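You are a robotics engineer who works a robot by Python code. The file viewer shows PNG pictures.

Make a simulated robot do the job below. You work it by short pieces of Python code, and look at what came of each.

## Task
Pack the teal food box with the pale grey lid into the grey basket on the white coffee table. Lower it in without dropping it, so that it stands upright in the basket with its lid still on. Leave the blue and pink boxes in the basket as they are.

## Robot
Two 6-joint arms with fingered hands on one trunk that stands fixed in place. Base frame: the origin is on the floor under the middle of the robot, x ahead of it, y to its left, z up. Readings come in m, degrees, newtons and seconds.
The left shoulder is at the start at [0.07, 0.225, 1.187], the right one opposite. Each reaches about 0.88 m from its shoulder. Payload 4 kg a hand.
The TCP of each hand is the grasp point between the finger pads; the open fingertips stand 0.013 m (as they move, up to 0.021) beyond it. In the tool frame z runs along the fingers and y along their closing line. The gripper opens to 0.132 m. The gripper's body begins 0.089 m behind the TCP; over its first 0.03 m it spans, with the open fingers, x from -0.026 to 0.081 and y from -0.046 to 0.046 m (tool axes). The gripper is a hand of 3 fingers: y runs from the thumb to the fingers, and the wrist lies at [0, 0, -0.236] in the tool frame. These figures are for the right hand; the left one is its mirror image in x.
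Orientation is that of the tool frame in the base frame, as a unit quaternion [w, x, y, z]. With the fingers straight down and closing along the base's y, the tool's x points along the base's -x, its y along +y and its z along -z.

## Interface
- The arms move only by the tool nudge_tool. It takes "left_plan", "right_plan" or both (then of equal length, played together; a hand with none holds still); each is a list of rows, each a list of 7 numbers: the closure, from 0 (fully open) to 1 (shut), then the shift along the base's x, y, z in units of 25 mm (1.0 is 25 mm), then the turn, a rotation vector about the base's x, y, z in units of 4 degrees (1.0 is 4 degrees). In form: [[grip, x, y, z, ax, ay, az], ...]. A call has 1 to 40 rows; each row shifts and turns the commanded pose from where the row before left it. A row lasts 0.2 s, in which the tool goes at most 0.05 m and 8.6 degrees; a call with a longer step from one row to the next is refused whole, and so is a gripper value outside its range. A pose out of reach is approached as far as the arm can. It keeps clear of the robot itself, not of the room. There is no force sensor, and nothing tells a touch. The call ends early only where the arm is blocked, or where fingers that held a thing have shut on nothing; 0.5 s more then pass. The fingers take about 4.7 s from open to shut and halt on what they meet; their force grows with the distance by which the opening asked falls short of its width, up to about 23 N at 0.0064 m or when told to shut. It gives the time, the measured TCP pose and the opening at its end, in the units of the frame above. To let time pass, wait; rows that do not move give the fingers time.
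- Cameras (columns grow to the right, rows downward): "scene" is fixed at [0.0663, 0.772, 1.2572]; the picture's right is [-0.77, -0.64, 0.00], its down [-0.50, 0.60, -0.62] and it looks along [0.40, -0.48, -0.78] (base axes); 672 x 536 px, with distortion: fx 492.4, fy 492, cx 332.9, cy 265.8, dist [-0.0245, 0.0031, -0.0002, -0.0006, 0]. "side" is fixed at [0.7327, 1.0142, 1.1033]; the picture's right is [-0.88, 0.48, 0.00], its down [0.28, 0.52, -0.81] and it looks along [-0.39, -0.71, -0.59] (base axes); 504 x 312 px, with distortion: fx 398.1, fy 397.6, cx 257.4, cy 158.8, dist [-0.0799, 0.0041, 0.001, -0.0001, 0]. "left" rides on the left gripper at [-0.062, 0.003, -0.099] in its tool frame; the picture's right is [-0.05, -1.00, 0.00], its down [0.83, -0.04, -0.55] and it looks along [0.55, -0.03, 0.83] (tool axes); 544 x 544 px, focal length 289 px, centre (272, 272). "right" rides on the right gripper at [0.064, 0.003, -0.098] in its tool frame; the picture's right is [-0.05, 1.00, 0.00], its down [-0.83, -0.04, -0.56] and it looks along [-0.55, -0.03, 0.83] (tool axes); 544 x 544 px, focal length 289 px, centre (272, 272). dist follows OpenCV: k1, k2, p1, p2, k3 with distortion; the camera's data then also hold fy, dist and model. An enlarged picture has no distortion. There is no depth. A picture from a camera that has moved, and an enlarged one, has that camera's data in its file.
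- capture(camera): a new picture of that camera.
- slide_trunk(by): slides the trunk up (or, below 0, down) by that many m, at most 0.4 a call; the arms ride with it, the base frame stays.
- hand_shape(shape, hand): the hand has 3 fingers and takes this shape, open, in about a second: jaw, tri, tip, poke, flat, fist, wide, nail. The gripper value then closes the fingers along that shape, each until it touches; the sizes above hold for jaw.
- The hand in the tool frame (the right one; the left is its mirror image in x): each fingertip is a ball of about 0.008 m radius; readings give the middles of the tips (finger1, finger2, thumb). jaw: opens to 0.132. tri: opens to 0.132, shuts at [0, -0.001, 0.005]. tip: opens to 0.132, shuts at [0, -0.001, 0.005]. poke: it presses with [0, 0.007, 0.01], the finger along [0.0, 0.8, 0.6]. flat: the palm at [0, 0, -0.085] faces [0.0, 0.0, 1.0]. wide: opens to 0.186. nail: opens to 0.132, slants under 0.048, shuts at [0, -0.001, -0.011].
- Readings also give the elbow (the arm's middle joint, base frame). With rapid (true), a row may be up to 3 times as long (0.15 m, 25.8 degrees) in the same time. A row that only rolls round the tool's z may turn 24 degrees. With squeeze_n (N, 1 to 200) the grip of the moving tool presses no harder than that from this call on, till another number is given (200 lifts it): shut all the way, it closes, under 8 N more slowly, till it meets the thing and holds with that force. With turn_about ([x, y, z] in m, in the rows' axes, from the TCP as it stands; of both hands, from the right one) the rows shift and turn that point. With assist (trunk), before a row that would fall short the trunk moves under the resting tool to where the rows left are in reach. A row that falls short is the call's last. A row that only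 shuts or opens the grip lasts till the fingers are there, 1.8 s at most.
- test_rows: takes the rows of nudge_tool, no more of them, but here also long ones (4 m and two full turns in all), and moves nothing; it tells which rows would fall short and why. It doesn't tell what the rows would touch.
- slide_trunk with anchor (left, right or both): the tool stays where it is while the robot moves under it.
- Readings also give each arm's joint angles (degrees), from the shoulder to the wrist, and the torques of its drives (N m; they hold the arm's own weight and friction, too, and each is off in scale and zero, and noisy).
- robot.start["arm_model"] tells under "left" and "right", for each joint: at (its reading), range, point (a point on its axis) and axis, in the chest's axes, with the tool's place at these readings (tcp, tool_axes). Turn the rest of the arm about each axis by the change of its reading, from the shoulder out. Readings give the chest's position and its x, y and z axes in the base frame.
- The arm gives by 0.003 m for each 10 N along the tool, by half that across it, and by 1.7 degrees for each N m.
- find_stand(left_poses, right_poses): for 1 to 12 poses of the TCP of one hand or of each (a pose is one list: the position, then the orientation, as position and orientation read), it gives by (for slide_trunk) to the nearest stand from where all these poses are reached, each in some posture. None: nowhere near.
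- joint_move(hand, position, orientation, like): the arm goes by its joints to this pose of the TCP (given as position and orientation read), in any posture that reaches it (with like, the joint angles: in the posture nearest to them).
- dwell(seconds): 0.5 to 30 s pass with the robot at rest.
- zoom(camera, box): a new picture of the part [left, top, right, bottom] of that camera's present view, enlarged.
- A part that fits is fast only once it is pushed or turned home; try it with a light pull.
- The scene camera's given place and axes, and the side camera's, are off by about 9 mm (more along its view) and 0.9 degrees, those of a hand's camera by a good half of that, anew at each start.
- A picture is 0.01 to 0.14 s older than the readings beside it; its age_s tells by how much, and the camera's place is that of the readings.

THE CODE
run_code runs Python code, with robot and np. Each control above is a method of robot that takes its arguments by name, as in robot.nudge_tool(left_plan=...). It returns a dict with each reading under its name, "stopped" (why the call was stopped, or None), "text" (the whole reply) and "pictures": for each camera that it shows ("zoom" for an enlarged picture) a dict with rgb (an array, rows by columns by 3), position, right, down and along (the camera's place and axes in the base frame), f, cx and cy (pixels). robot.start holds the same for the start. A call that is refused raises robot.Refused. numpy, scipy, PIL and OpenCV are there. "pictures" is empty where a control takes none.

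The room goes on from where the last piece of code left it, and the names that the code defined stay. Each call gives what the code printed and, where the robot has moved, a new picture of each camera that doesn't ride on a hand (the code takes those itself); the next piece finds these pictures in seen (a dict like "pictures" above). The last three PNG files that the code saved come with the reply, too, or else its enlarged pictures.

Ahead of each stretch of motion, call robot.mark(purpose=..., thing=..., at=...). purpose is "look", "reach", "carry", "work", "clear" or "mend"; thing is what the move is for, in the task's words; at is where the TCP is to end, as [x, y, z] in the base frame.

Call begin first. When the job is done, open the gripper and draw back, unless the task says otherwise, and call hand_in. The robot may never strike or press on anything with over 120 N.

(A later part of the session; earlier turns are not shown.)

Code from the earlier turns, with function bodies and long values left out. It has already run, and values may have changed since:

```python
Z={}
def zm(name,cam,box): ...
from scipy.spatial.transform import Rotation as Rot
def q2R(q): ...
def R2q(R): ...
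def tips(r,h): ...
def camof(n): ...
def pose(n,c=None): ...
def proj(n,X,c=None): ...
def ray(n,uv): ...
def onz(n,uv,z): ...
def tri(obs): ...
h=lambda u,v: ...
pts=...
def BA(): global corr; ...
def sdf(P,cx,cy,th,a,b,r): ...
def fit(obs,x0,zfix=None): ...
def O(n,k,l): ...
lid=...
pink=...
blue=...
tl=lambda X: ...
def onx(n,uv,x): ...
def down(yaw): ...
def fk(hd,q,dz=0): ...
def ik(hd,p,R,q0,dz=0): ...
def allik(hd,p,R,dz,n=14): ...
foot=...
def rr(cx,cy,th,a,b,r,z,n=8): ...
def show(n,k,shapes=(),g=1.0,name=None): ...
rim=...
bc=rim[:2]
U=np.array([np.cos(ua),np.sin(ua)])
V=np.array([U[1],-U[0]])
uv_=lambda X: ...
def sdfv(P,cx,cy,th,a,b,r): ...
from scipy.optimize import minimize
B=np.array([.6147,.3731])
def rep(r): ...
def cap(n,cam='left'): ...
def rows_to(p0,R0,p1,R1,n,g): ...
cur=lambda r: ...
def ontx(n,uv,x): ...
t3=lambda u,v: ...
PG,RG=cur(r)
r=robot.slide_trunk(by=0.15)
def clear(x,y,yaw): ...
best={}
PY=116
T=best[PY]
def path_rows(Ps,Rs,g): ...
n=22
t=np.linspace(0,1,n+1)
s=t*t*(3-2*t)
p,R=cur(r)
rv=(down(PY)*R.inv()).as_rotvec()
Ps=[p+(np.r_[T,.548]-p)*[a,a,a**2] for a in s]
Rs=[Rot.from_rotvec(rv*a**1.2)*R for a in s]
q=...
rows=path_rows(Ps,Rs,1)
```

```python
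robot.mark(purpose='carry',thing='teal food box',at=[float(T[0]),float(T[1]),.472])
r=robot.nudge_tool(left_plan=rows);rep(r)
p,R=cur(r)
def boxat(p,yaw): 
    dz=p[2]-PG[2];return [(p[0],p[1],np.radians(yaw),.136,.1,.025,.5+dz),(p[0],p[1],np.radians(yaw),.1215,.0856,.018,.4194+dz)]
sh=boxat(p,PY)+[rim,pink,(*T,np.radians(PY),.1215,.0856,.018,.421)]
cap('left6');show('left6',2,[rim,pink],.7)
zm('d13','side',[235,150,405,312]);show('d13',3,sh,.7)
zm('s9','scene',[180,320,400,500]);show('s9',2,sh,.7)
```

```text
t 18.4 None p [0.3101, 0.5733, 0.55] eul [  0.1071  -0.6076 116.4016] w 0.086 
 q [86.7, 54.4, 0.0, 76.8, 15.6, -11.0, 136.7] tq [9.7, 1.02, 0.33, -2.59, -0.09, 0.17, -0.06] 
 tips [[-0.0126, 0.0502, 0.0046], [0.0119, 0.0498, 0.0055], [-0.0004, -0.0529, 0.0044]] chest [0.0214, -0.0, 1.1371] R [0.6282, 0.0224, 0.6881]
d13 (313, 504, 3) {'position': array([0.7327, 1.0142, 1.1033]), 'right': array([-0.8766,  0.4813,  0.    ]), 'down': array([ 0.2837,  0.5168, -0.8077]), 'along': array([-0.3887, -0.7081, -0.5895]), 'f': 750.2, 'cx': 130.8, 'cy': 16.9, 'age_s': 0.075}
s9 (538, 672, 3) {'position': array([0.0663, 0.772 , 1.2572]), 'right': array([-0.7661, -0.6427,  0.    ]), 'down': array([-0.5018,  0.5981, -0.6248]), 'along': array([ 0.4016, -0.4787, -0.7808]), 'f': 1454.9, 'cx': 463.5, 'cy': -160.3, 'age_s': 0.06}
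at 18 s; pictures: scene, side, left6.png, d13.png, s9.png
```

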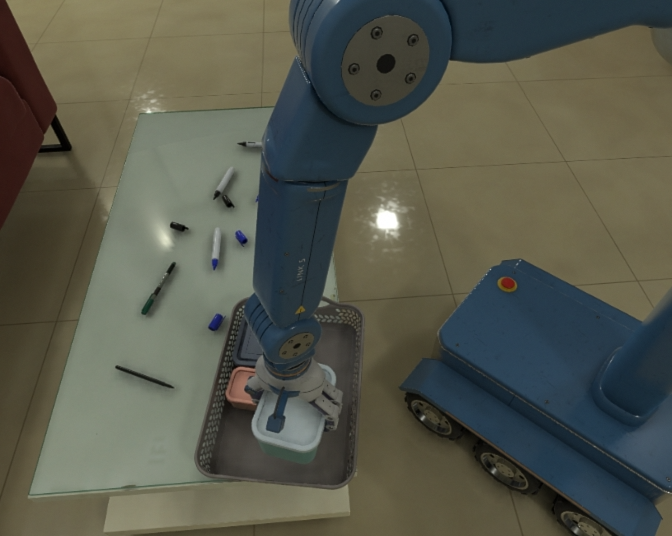

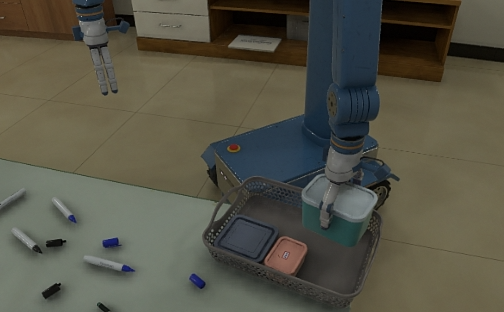

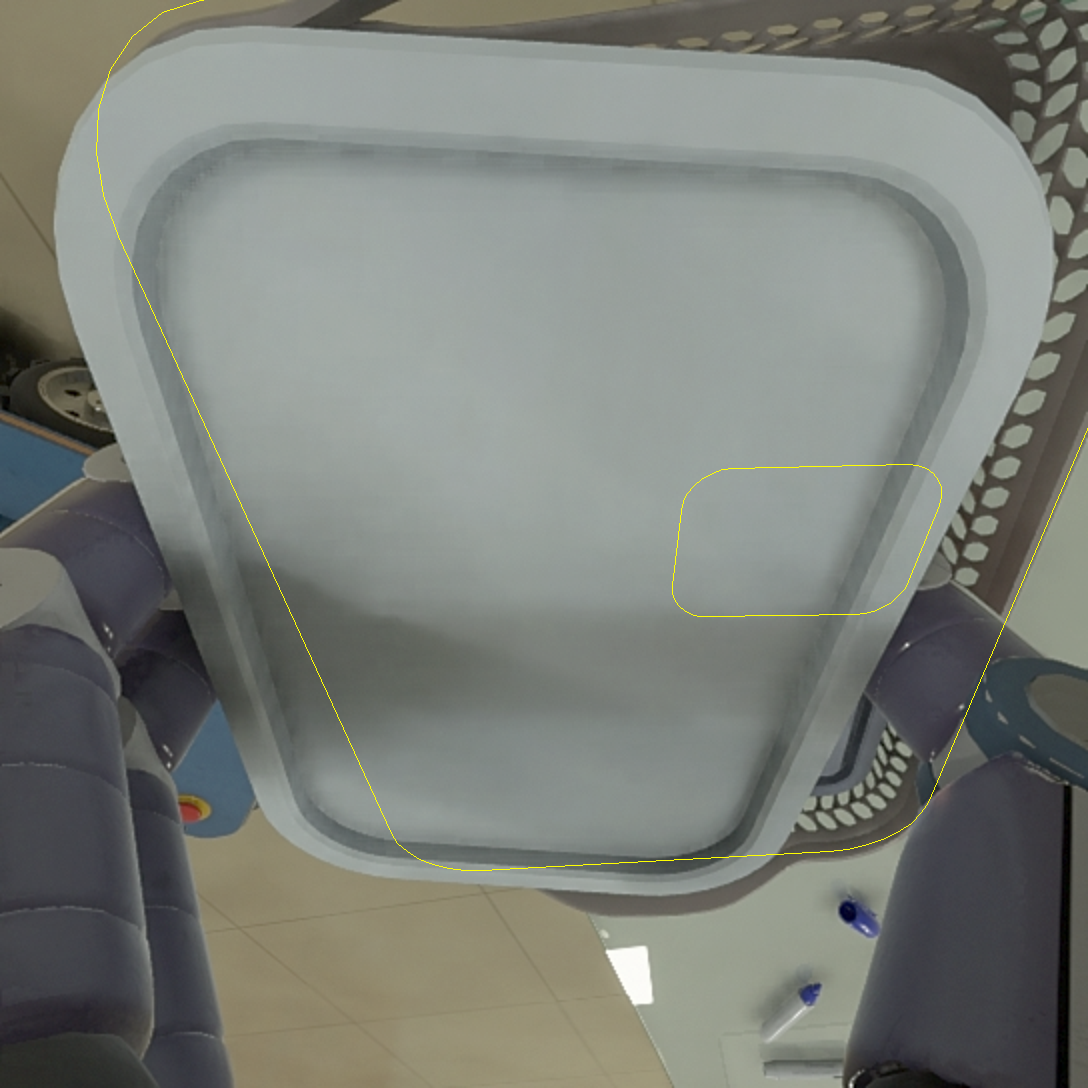

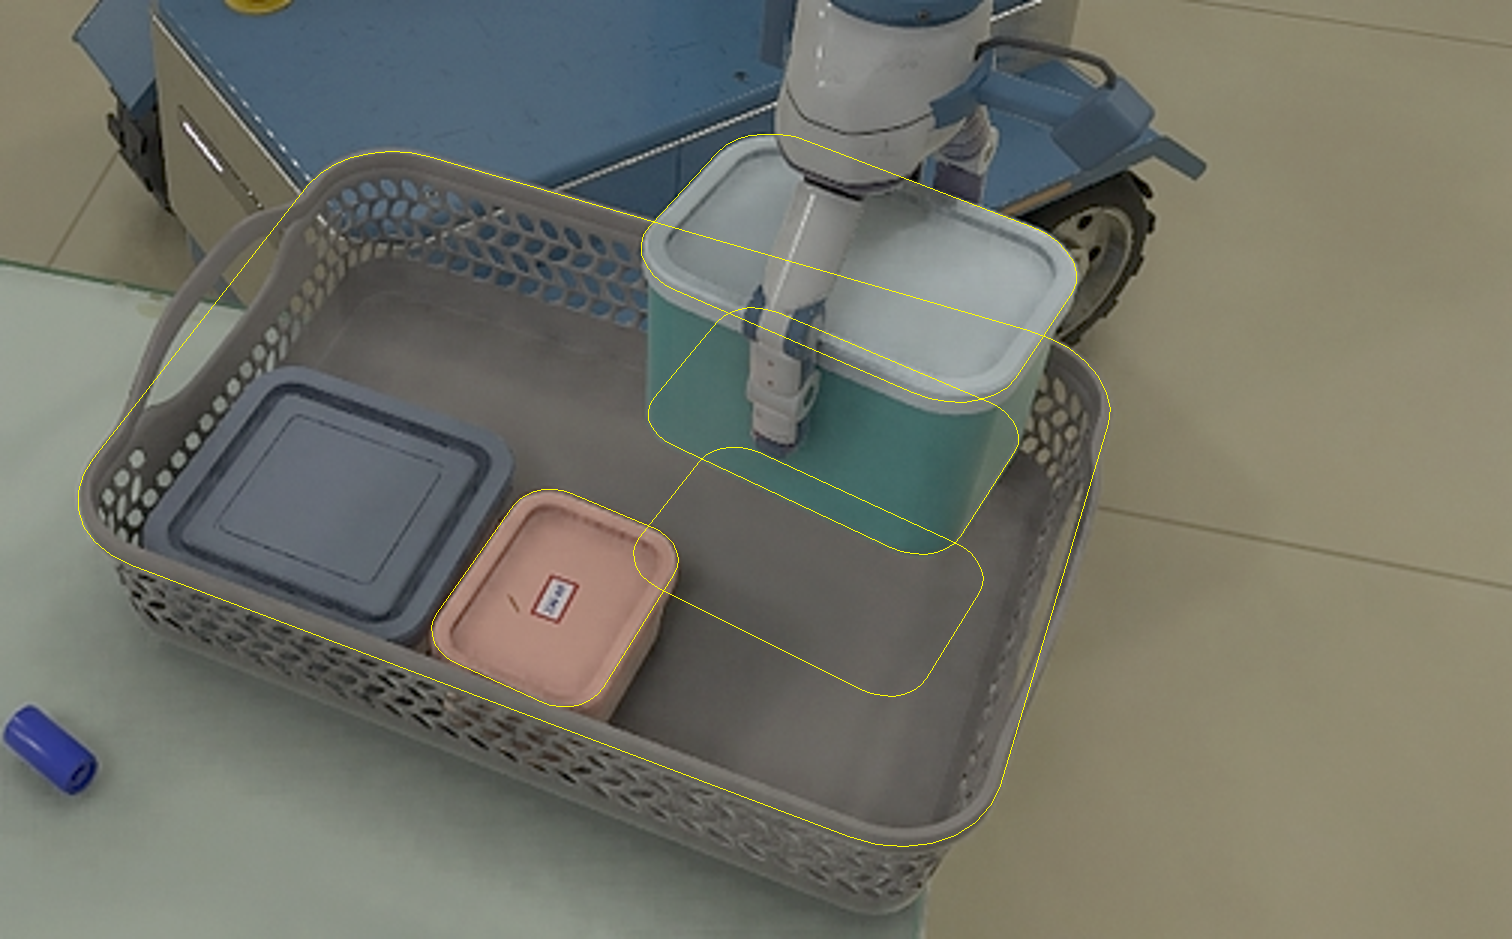

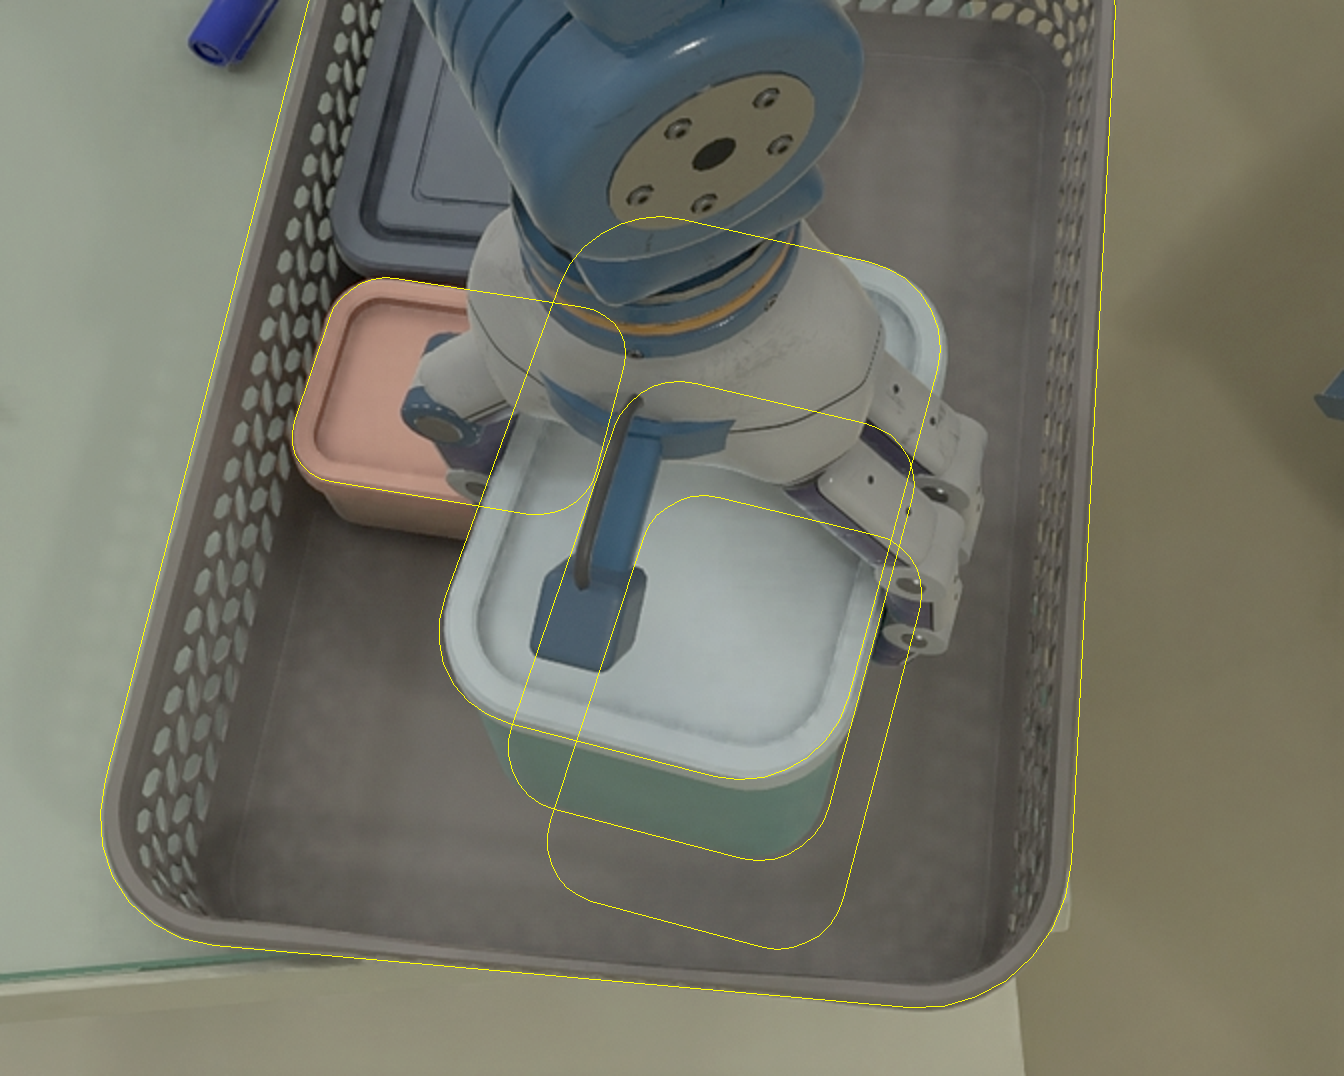

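```python
rh=r
r=robot.nudge_tool(left_plan=rows_to(*cur(r),np.r_[T+[.0003,.0008],.472],down(PY),16,1));rep(r)
p,R=cur(r)
sh=boxat(p,PY)+[rim,pink]
cap('left7');show('left7',2,[rim],.7)
zm('d14','side',[250,185,395,312]);show('d14',3,[rim,pink],.7)
zm('s10','scene',[190,350,375,498]);show('s10',2,[rim,pink],.7)
```

```text
t 21.8 None p [0.3096, 0.5713, 0.4728] eul [  0.3159  -0.0722 115.734 ] w 0.086 
 q [63.9, 41.7, 0.0, 56.8, 55.8, -21.4, 113.5] tq [10.35, 5.02, 0.39, -1.83, -0.09, 0.13, -0.09] 
 tips [[-0.0126, 0.0502, 0.0046], [0.0119, 0.0498, 0.0055], [-0.0004, -0.0529, 0.0044]] chest [0.0221, 0.0003, 1.1378] R [0.6282, 0.0224, 0.6881]
d14 (313, 504, 3) {'position': array([0.7327, 1.0142, 1.1033]), 'right': array([-0.8766,  0.4813,  0.    ]), 'down': array([ 0.2837,  0.5168, -0.8077]), 'along': array([-0.3887, -0.7081, -0.5895]), 'f': 954.1, 'cx': 92.2, 'cy': -62.9, 'age_s': 0.093}
s10 (538, 672, 3) {'position': array([0.0663, 0.772 , 1.2572]), 'right': array([-0.7661, -0.6427,  0.    ]), 'down': array([-0.5018,  0.5981, -0.6248]), 'along': array([ 0.4016, -0.4787, -0.7808]), 'f': 1767.7, 'cx': 517.9, 'cy': -303.0, 'age_s': 0.077}
at 22 s; pictures: scene, side, left7.png, d14.png, s10.png
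```

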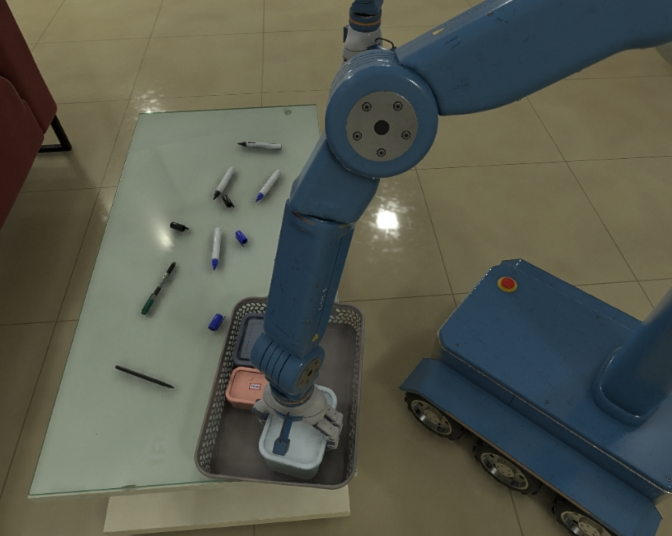

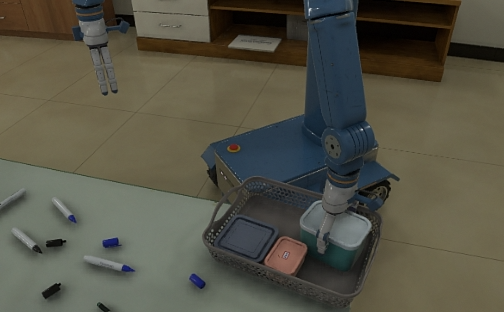

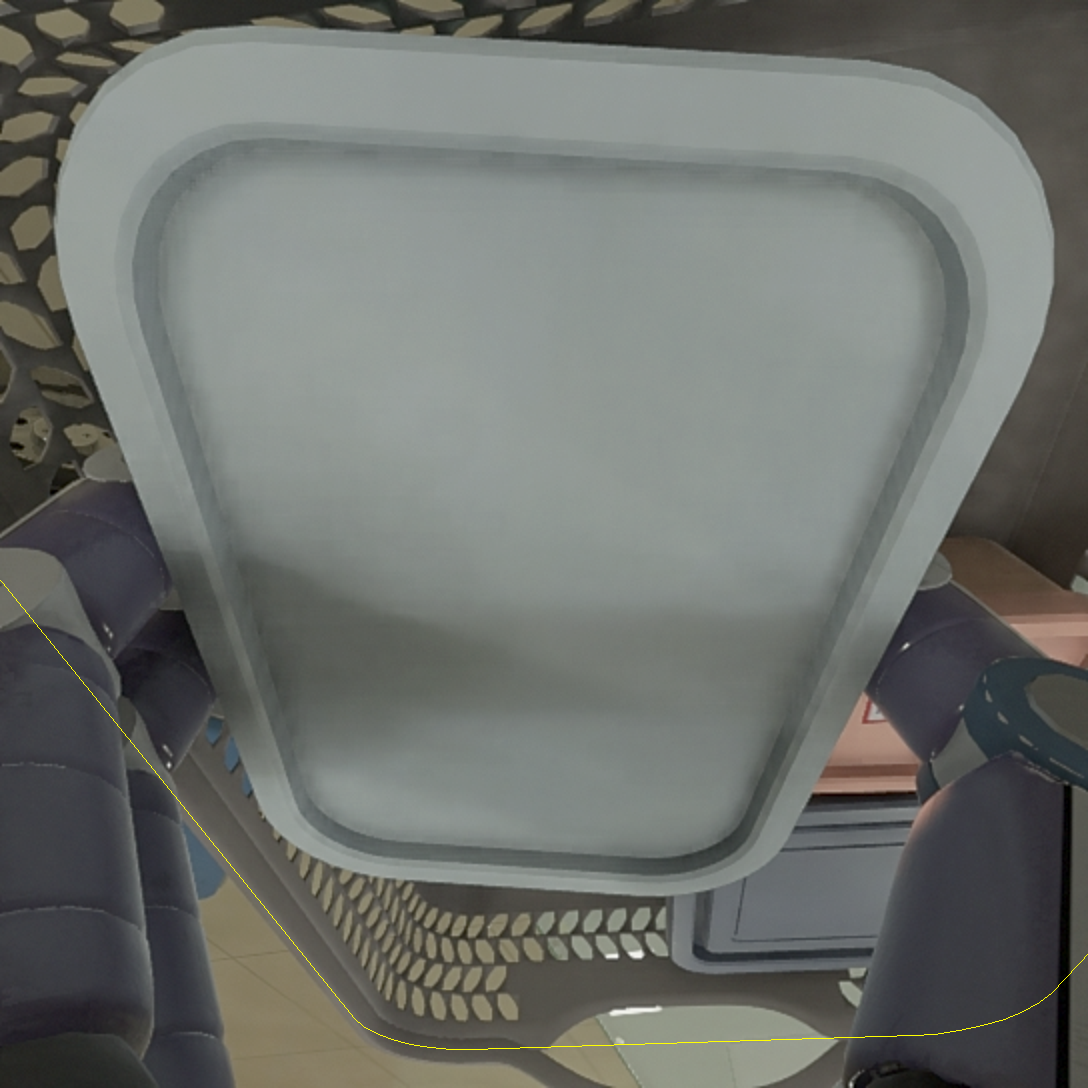

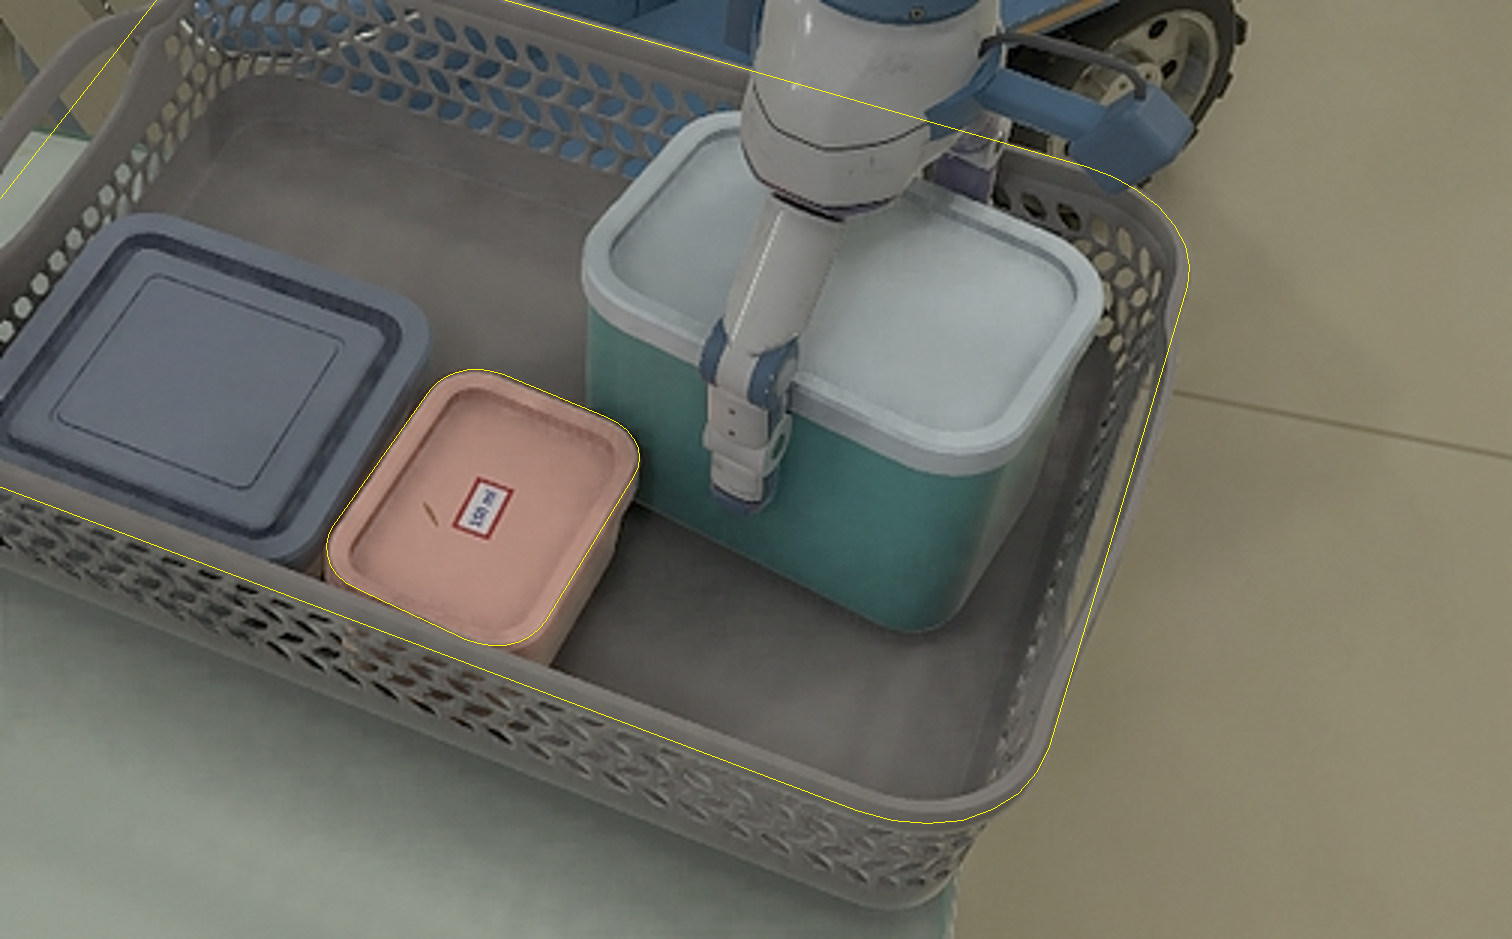

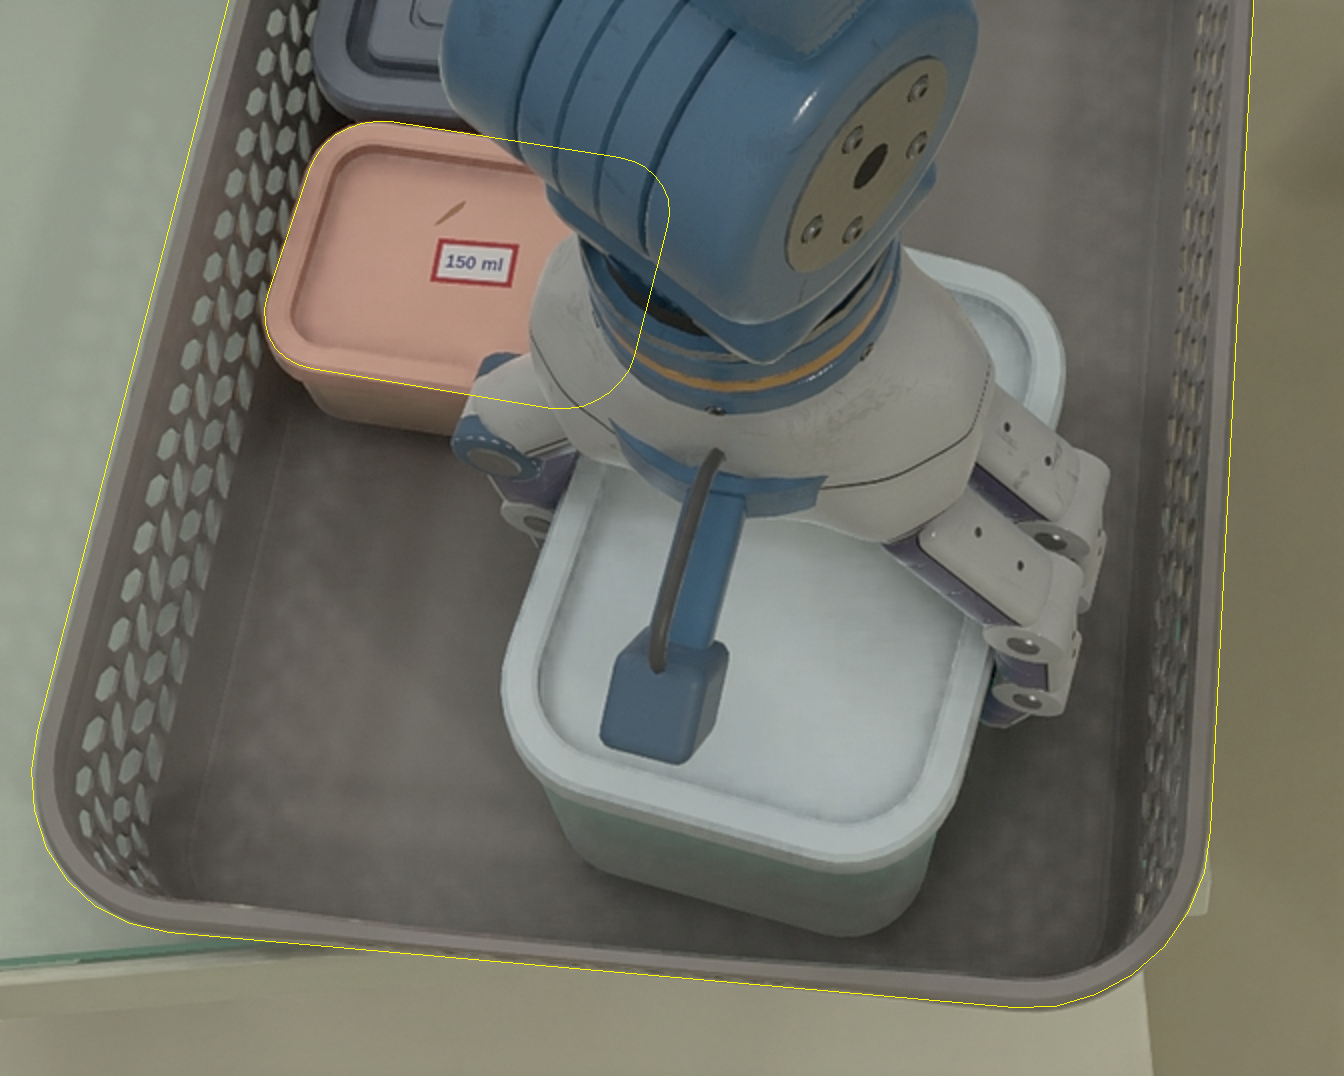

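```python
l2=fit(O('s10',2,[(575,460),(530,580),(502,680),(520,755),(570,795),(700,833),(830,868),(900,855),(948,800),(975,680),(1062,380),(1045,305),(990,268),(930,253)])+O('d14',3,[(720,113),(675,130),(620,195),(583,255),(610,300),(690,340),(820,398),(930,445),(1000,440),(1060,372),(1102,300),(1075,243),(1010,212)]),[.31,.571,2.02,.136,.1,.025,.504])
f2=fit(O('s10',2,[(590,868),(620,882),(720,908),(840,936),(890,925)])+O('d14',3,[(660,517),(760,568),(880,626),(920,632),(955,613),(1000,548)]),[.31,.571,2.02,.1215,.0856,.018,.423])
fl=fit(O('s7',2,[(293,410),(240,650),(195,870),(1160,100),(1132,500),(1106,900)])+O('d8',3,[(330,135),(700,250),(1030,355),(1078,420),(1020,600),(965,780),(205,175)])+O('s9',2,[(900,55),(1000,64)]),[*rim[:3],.297,.21,.015,.42])
print('ring',tri([('s7',h(728,337)),('left0',h(212,76))]),'stain',tri([('s7',h(790,348)),('left0',h(233,111)),('left1',h(157,336))]))
print('dtip',tri(pts['dtip']+[('left1',h(614,84)),('left2',h(679,12))]))
import cv2
for a,b in [('left4','left5'),('left6','left7')]:
    A,Bb=[cv2.cvtColor(Z[k]['rgb'],cv2.COLOR_RGB2GRAY).astype(np.float32) for k in (a,b)]
    for (x0,y0,x1,y1) in [(50,55,160,160),(400,70,500,170),(140,380,220,430),(320,390,390,440)]:
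        W=np.eye(2,3,dtype=np.float32)
        try: print(a,b,cv2.findTransformECC(A[y0:y1,x0:x1],Bb[y0:y1,x0:x1],W,cv2.MOTION_TRANSLATION)[1][:,2])
        except Exception as e: print('x')
```

```text
[0.3076 0.5725 2.023  0.136  0.0989 0.0253 0.5055] deg 115.91158575840342 rms 0.8944201479246314
[ 0.718  -0.2619  2.0242  1.9815  0.09    0.0207  0.4265] deg 115.977870151718 rms 0.2813515960337016
[ 0.3784  0.5265 -0.9521  0.2964  0.209   0.0168  0.4211] deg -54.55358997722498 rms 0.26627983653366083
ring [0.379  0.5259 0.4197] stain [0.3648 0.5179 0.4195]
dtip [0.7055 0.4194 0.4247]
left4 left5 [-0.4586  0.1578]
left4 left5 [-0.3746  0.4006]
left4 left5 [0.6974 0.1405]
left4 left5 [-0.1234  0.2978]
left6 left7 [ 0.2462 -0.0798]
left6 left7 [ 0.1819 -0.1644]
left6 left7 [0.2966 0.0345]
left6 left7 [0.4204 0.3296]
at 22 s; pictures: none, as the robot has not moved
```

```python
r=robot.nudge_tool(left_plan=[[1,0,0,-.05,0,0,0],[1,0,0,-.04,0,0,0]]);rep(r)
robot.mark(purpose='clear',thing='teal food box',at=[float(T[0]),float(T[1]),.59])
r=robot.nudge_tool(left_plan=[[.13,0,0,0,0,0,0]]);rep(r)
cap('left8');show('left8',2,[],.7)
zm('s11','scene',[190,350,375,498]);show('s11',2,[rim,pink],.7)
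p,R=cur(r)
print(robot.test_rows(left_plan=rows_to(p,R,p+[0,0,.12],R,12,.13))['text'])
```

```text
t 22.4 None p [0.3091, 0.5719, 0.4711] eul [  0.5099   0.0497 115.7344] w 0.0848 
 q [63.3, 41.4, 0.0, 55.9, 55.2, -21.9, 114.6] tq [8.66, 4.01, 0.33, -1.69, -0.06, 0.0, -0.02] 
 tips [[-0.0126, 0.0502, 0.0046], [0.0119, 0.0498, 0.0055], [-0.0004, -0.0529, 0.0044]] chest [0.021, -0.0002, 1.1374] R [0.6278, 0.0219, 0.6881]
t 23.7 None p [0.3084, 0.5725, 0.4693] eul [  0.316   -0.0725 115.8311] w 0.1144 
 q [62.9, 41.2, 0.0, 55.7, 56.2, -21.8, 113.9] tq [10.93, 5.61, 0.33, -2.23, -0.06, 0.11, -0.07] 
 tips [[-0.0123, 0.0647, 0.0047], [0.0114, 0.0642, 0.0046], [0.0001, -0.0671, 0.0039]] chest [0.0213, 0.0002, 1.1357] R [0.6283, 0.0224, 0.6882]
s11 (538, 672, 3) {'position': array([0.0663, 0.772 , 1.2572]), 'right': array([-0.7661, -0.6427,  0.    ]), 'down': array([-0.5018,  0.5981, -0.6248]), 'along': array([ 0.4016, -0.4787, -0.7808]), 'f': 1767.7, 'cx': 517.9, 'cy': -303.0, 'age_s': 0.089}
every row is in reach
left fingertips at the last pose, as now bent (base frame): [[0.246, 0.553, 0.585], [0.257, 0.532, 0.585], [0.37, 0.6, 0.586]]
at 24 s; pictures: scene, side, left8.png, s11.png
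```

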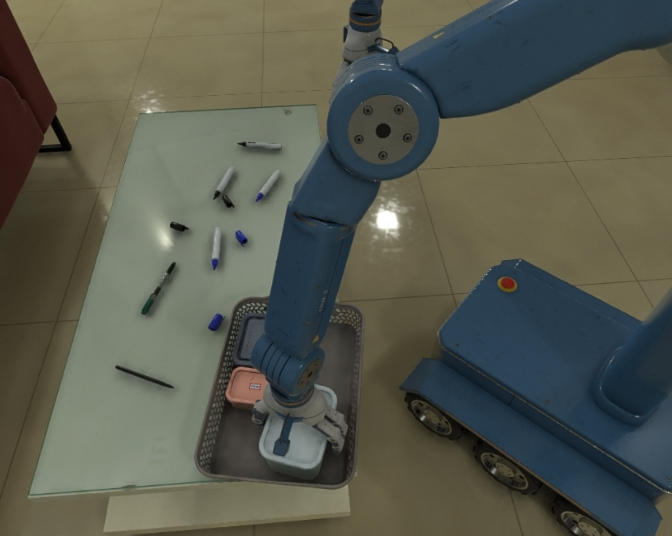

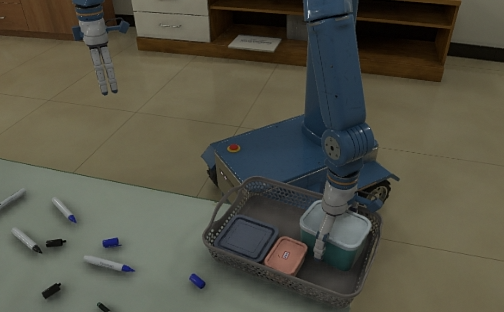

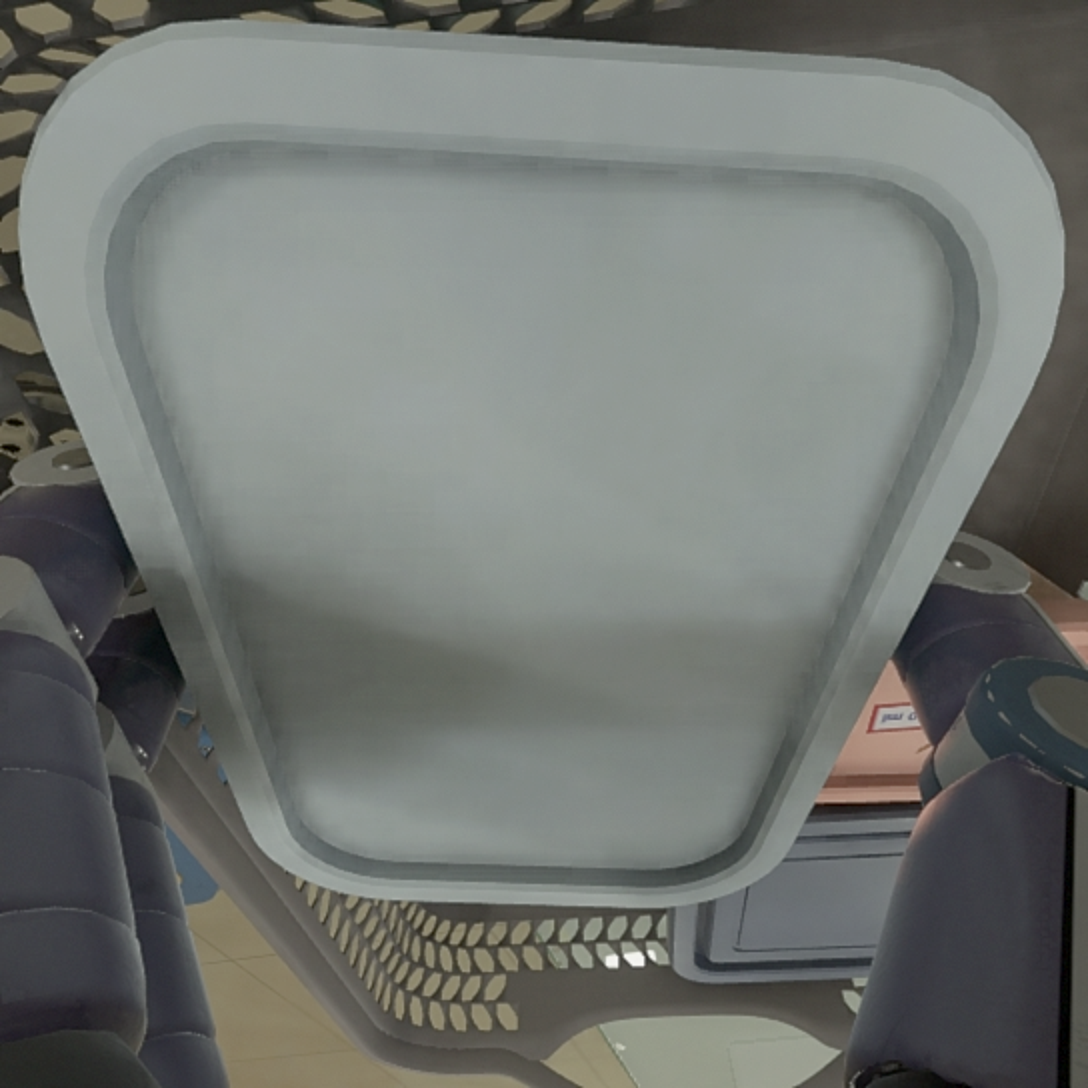

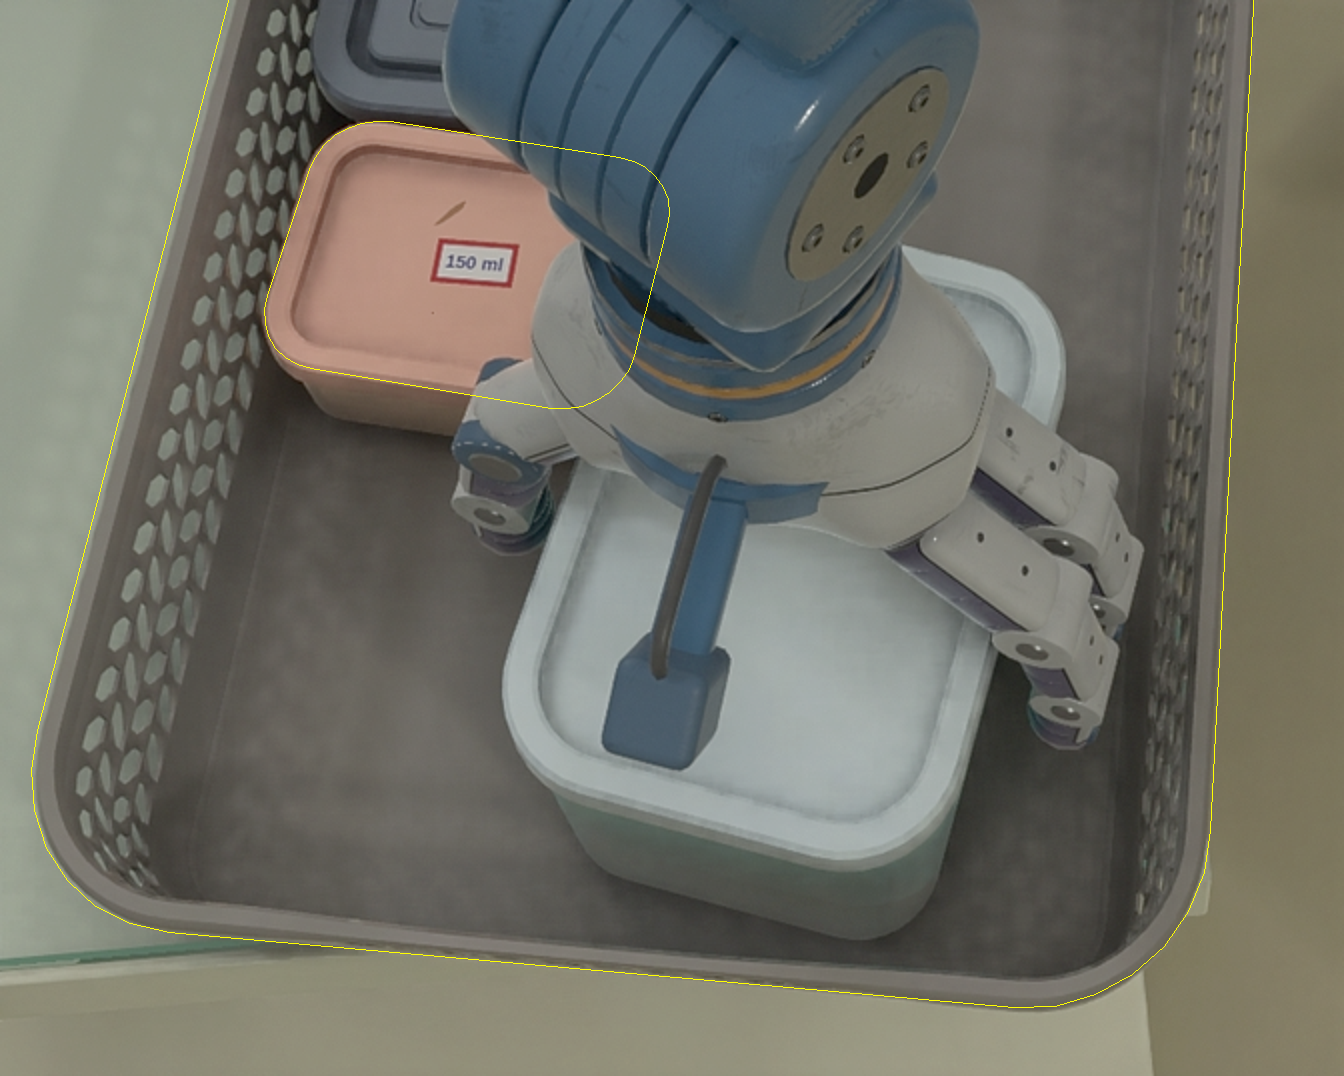

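```python
p,R=cur(r);E=np.array([.345,.49,.63])
n=20;t=np.linspace(0,1,n+1);s=t*t*(3-2*t)
w=np.clip((s-.4)/.6,0,1)**2
rv=(down(85)*R.inv()).as_rotvec()
Ps=[p+(E-p)*[b,b,a] for a,b in zip(s,w)];Rs=[Rot.from_rotvec(rv*b)*R for b in w]
q=r['left_joint angles'];ok=True
for P,Rr in zip(Ps[::2],Rs[::2]):
    q,e=ik('left',P,Rr,q,-.05);print(P,np.round(q),round(e,1));ok&=e<1
g=[.13 if P[2]<.53 else 0 for P in Ps[1:]]
rows=path_rows(Ps,Rs,g)
tx=robot.test_rows(left_plan=rows)['text'];print(tx)
if ok and 'every row is in reach' in tx:
    robot.mark(purpose='clear',thing='teal food box',at=[float(v) for v in E])
    r=robot.nudge_tool(left_plan=rows);rep(r)
    sh=[rim,pink,blue,(.3075,.572,np.radians(116),.136,.1,.025,.503),(.3075,.572,np.radians(116),.1215,.0856,.018,.4225)]
    zm('d15','side',[250,185,395,312]);show('d15',3,sh,.7)
    zm('s12','scene',[190,350,375,498]);show('s12',2,sh,.7)
    cap('left9');show('left9',2,[],.7)
```

```text
[0.3084 0.5725 0.4693] [ 64.  42.   0.  57.  53. -22. 116.] 0.0
[0.3084 0.5725 0.4738] [ 65.  42.   0.  58.  52. -21. 116.] 0.0
[0.3084 0.5725 0.486 ] [ 69.  44.   0.  62.  50. -19. 116.] 0.0
[0.3084 0.5725 0.504 ] [ 74.  47.   0.  67.  44. -17. 118.] 0.0
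[0.3084 0.5725 0.5259] [ 80.  51.   0.  72.  32. -14. 125.] 0.0
[0.3094 0.5702 0.5496] [ 88.  55.   0.  78.   8. -11. 142.] 0.0
[0.3147 0.5584 0.5734] [ 96.  60.   0.  84. -31. -11. 172.] 0.0
[0.3234 0.5387 0.5953] [101.  61.   0.  86. -40. -14. 172.] 13.2
[0.3334 0.5161 0.6133] [105.  61.   0.  89. -48. -17. 172.] 21.8
[0.3417 0.4975 0.6255] [108.  60.   0.  92. -54. -18. 172.] 25.6
[0.345 0.49  0.63 ] [109.  59.   0.  93. -56. -19. 172.] 26.5
left hand would fall short: row 14, 15, 16, 18 (row 14: joint 6 at its end (1 is at the shoulder); short by 0.009 m and 2.0 degrees; another posture of the arm reaches the last pose; with assist the robot looks for a place from which the rows are in reach)
left fingertips at the last pose, as now bent (base frame): [[0.283, 0.506, 0.625], [0.281, 0.482, 0.625], [0.413, 0.483, 0.627]]
at 24 s; pictures: scene, side
```

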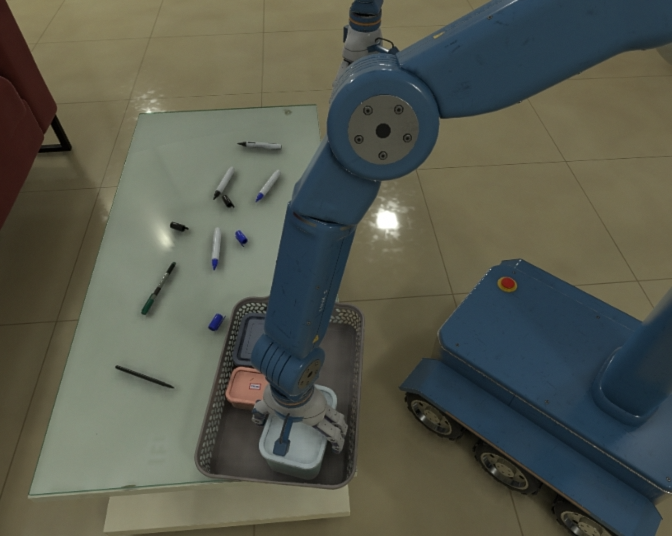

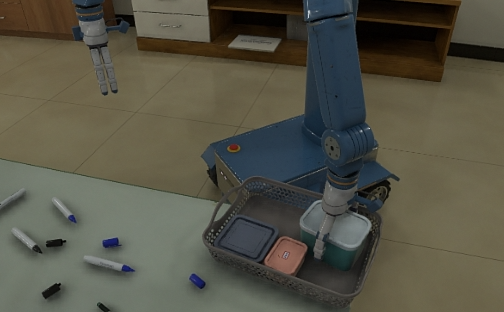

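```python
robot.mark(purpose='clear',thing='teal food box',at=[float(p[0]),float(p[1]),.62])
r=robot.slide_trunk(by=0.15);rep(r)
sh=[rim,pink,blue,(.3075,.572,np.radians(116),.136,.1,.025,.503),(.3075,.572,np.radians(116),.1215,.0856,.018,.4225)]
zm('d15','side',[250,185,395,312]);show('d15',3,sh,.7)
zm('s12','scene',[190,350,375,498]);show('s12',2,sh,.7)
cap('left9');show('left9',2,[],.7)
```

```text
t 26.0 None p [0.3096, 0.5718, 0.62] eul [  0.316   -0.0725 115.8311] w 0.1144 
 q [62.9, 41.3, 0.0, 56.1, 57.1, -21.6, 112.8] tq [10.78, 5.63, 0.36, -1.95, -0.16, 0.18, -0.09] 
 tips [[-0.0123, 0.0647, 0.0047], [0.0114, 0.0642, 0.0046], [0.0001, -0.0671, 0.0039]] chest [0.026, 0.0007, 1.2873] R [0.6298, 0.0237, 0.8374]
d15 (313, 504, 3) {'position': array([0.7327, 1.0142, 1.1033]), 'right': array([-0.8766,  0.4813,  0.    ]), 'down': array([ 0.2837,  0.5168, -0.8077]), 'along': array([-0.3887, -0.7081, -0.5895]), 'f': 954.1, 'cx': 92.2, 'cy': -62.9, 'age_s': 0.084}
s12 (538, 672, 3) {'position': array([0.0663, 0.772 , 1.2572]), 'right': array([-0.7661, -0.6427,  0.    ]), 'down': array([-0.5018,  0.5981, -0.6248]), 'along': array([ 0.4016, -0.4787, -0.7808]), 'f': 1767.7, 'cx': 517.9, 'cy': -303.0, 'age_s': 0.069}
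at 26 s; pictures: scene, side, d15.png, s12.png, left9.png
```

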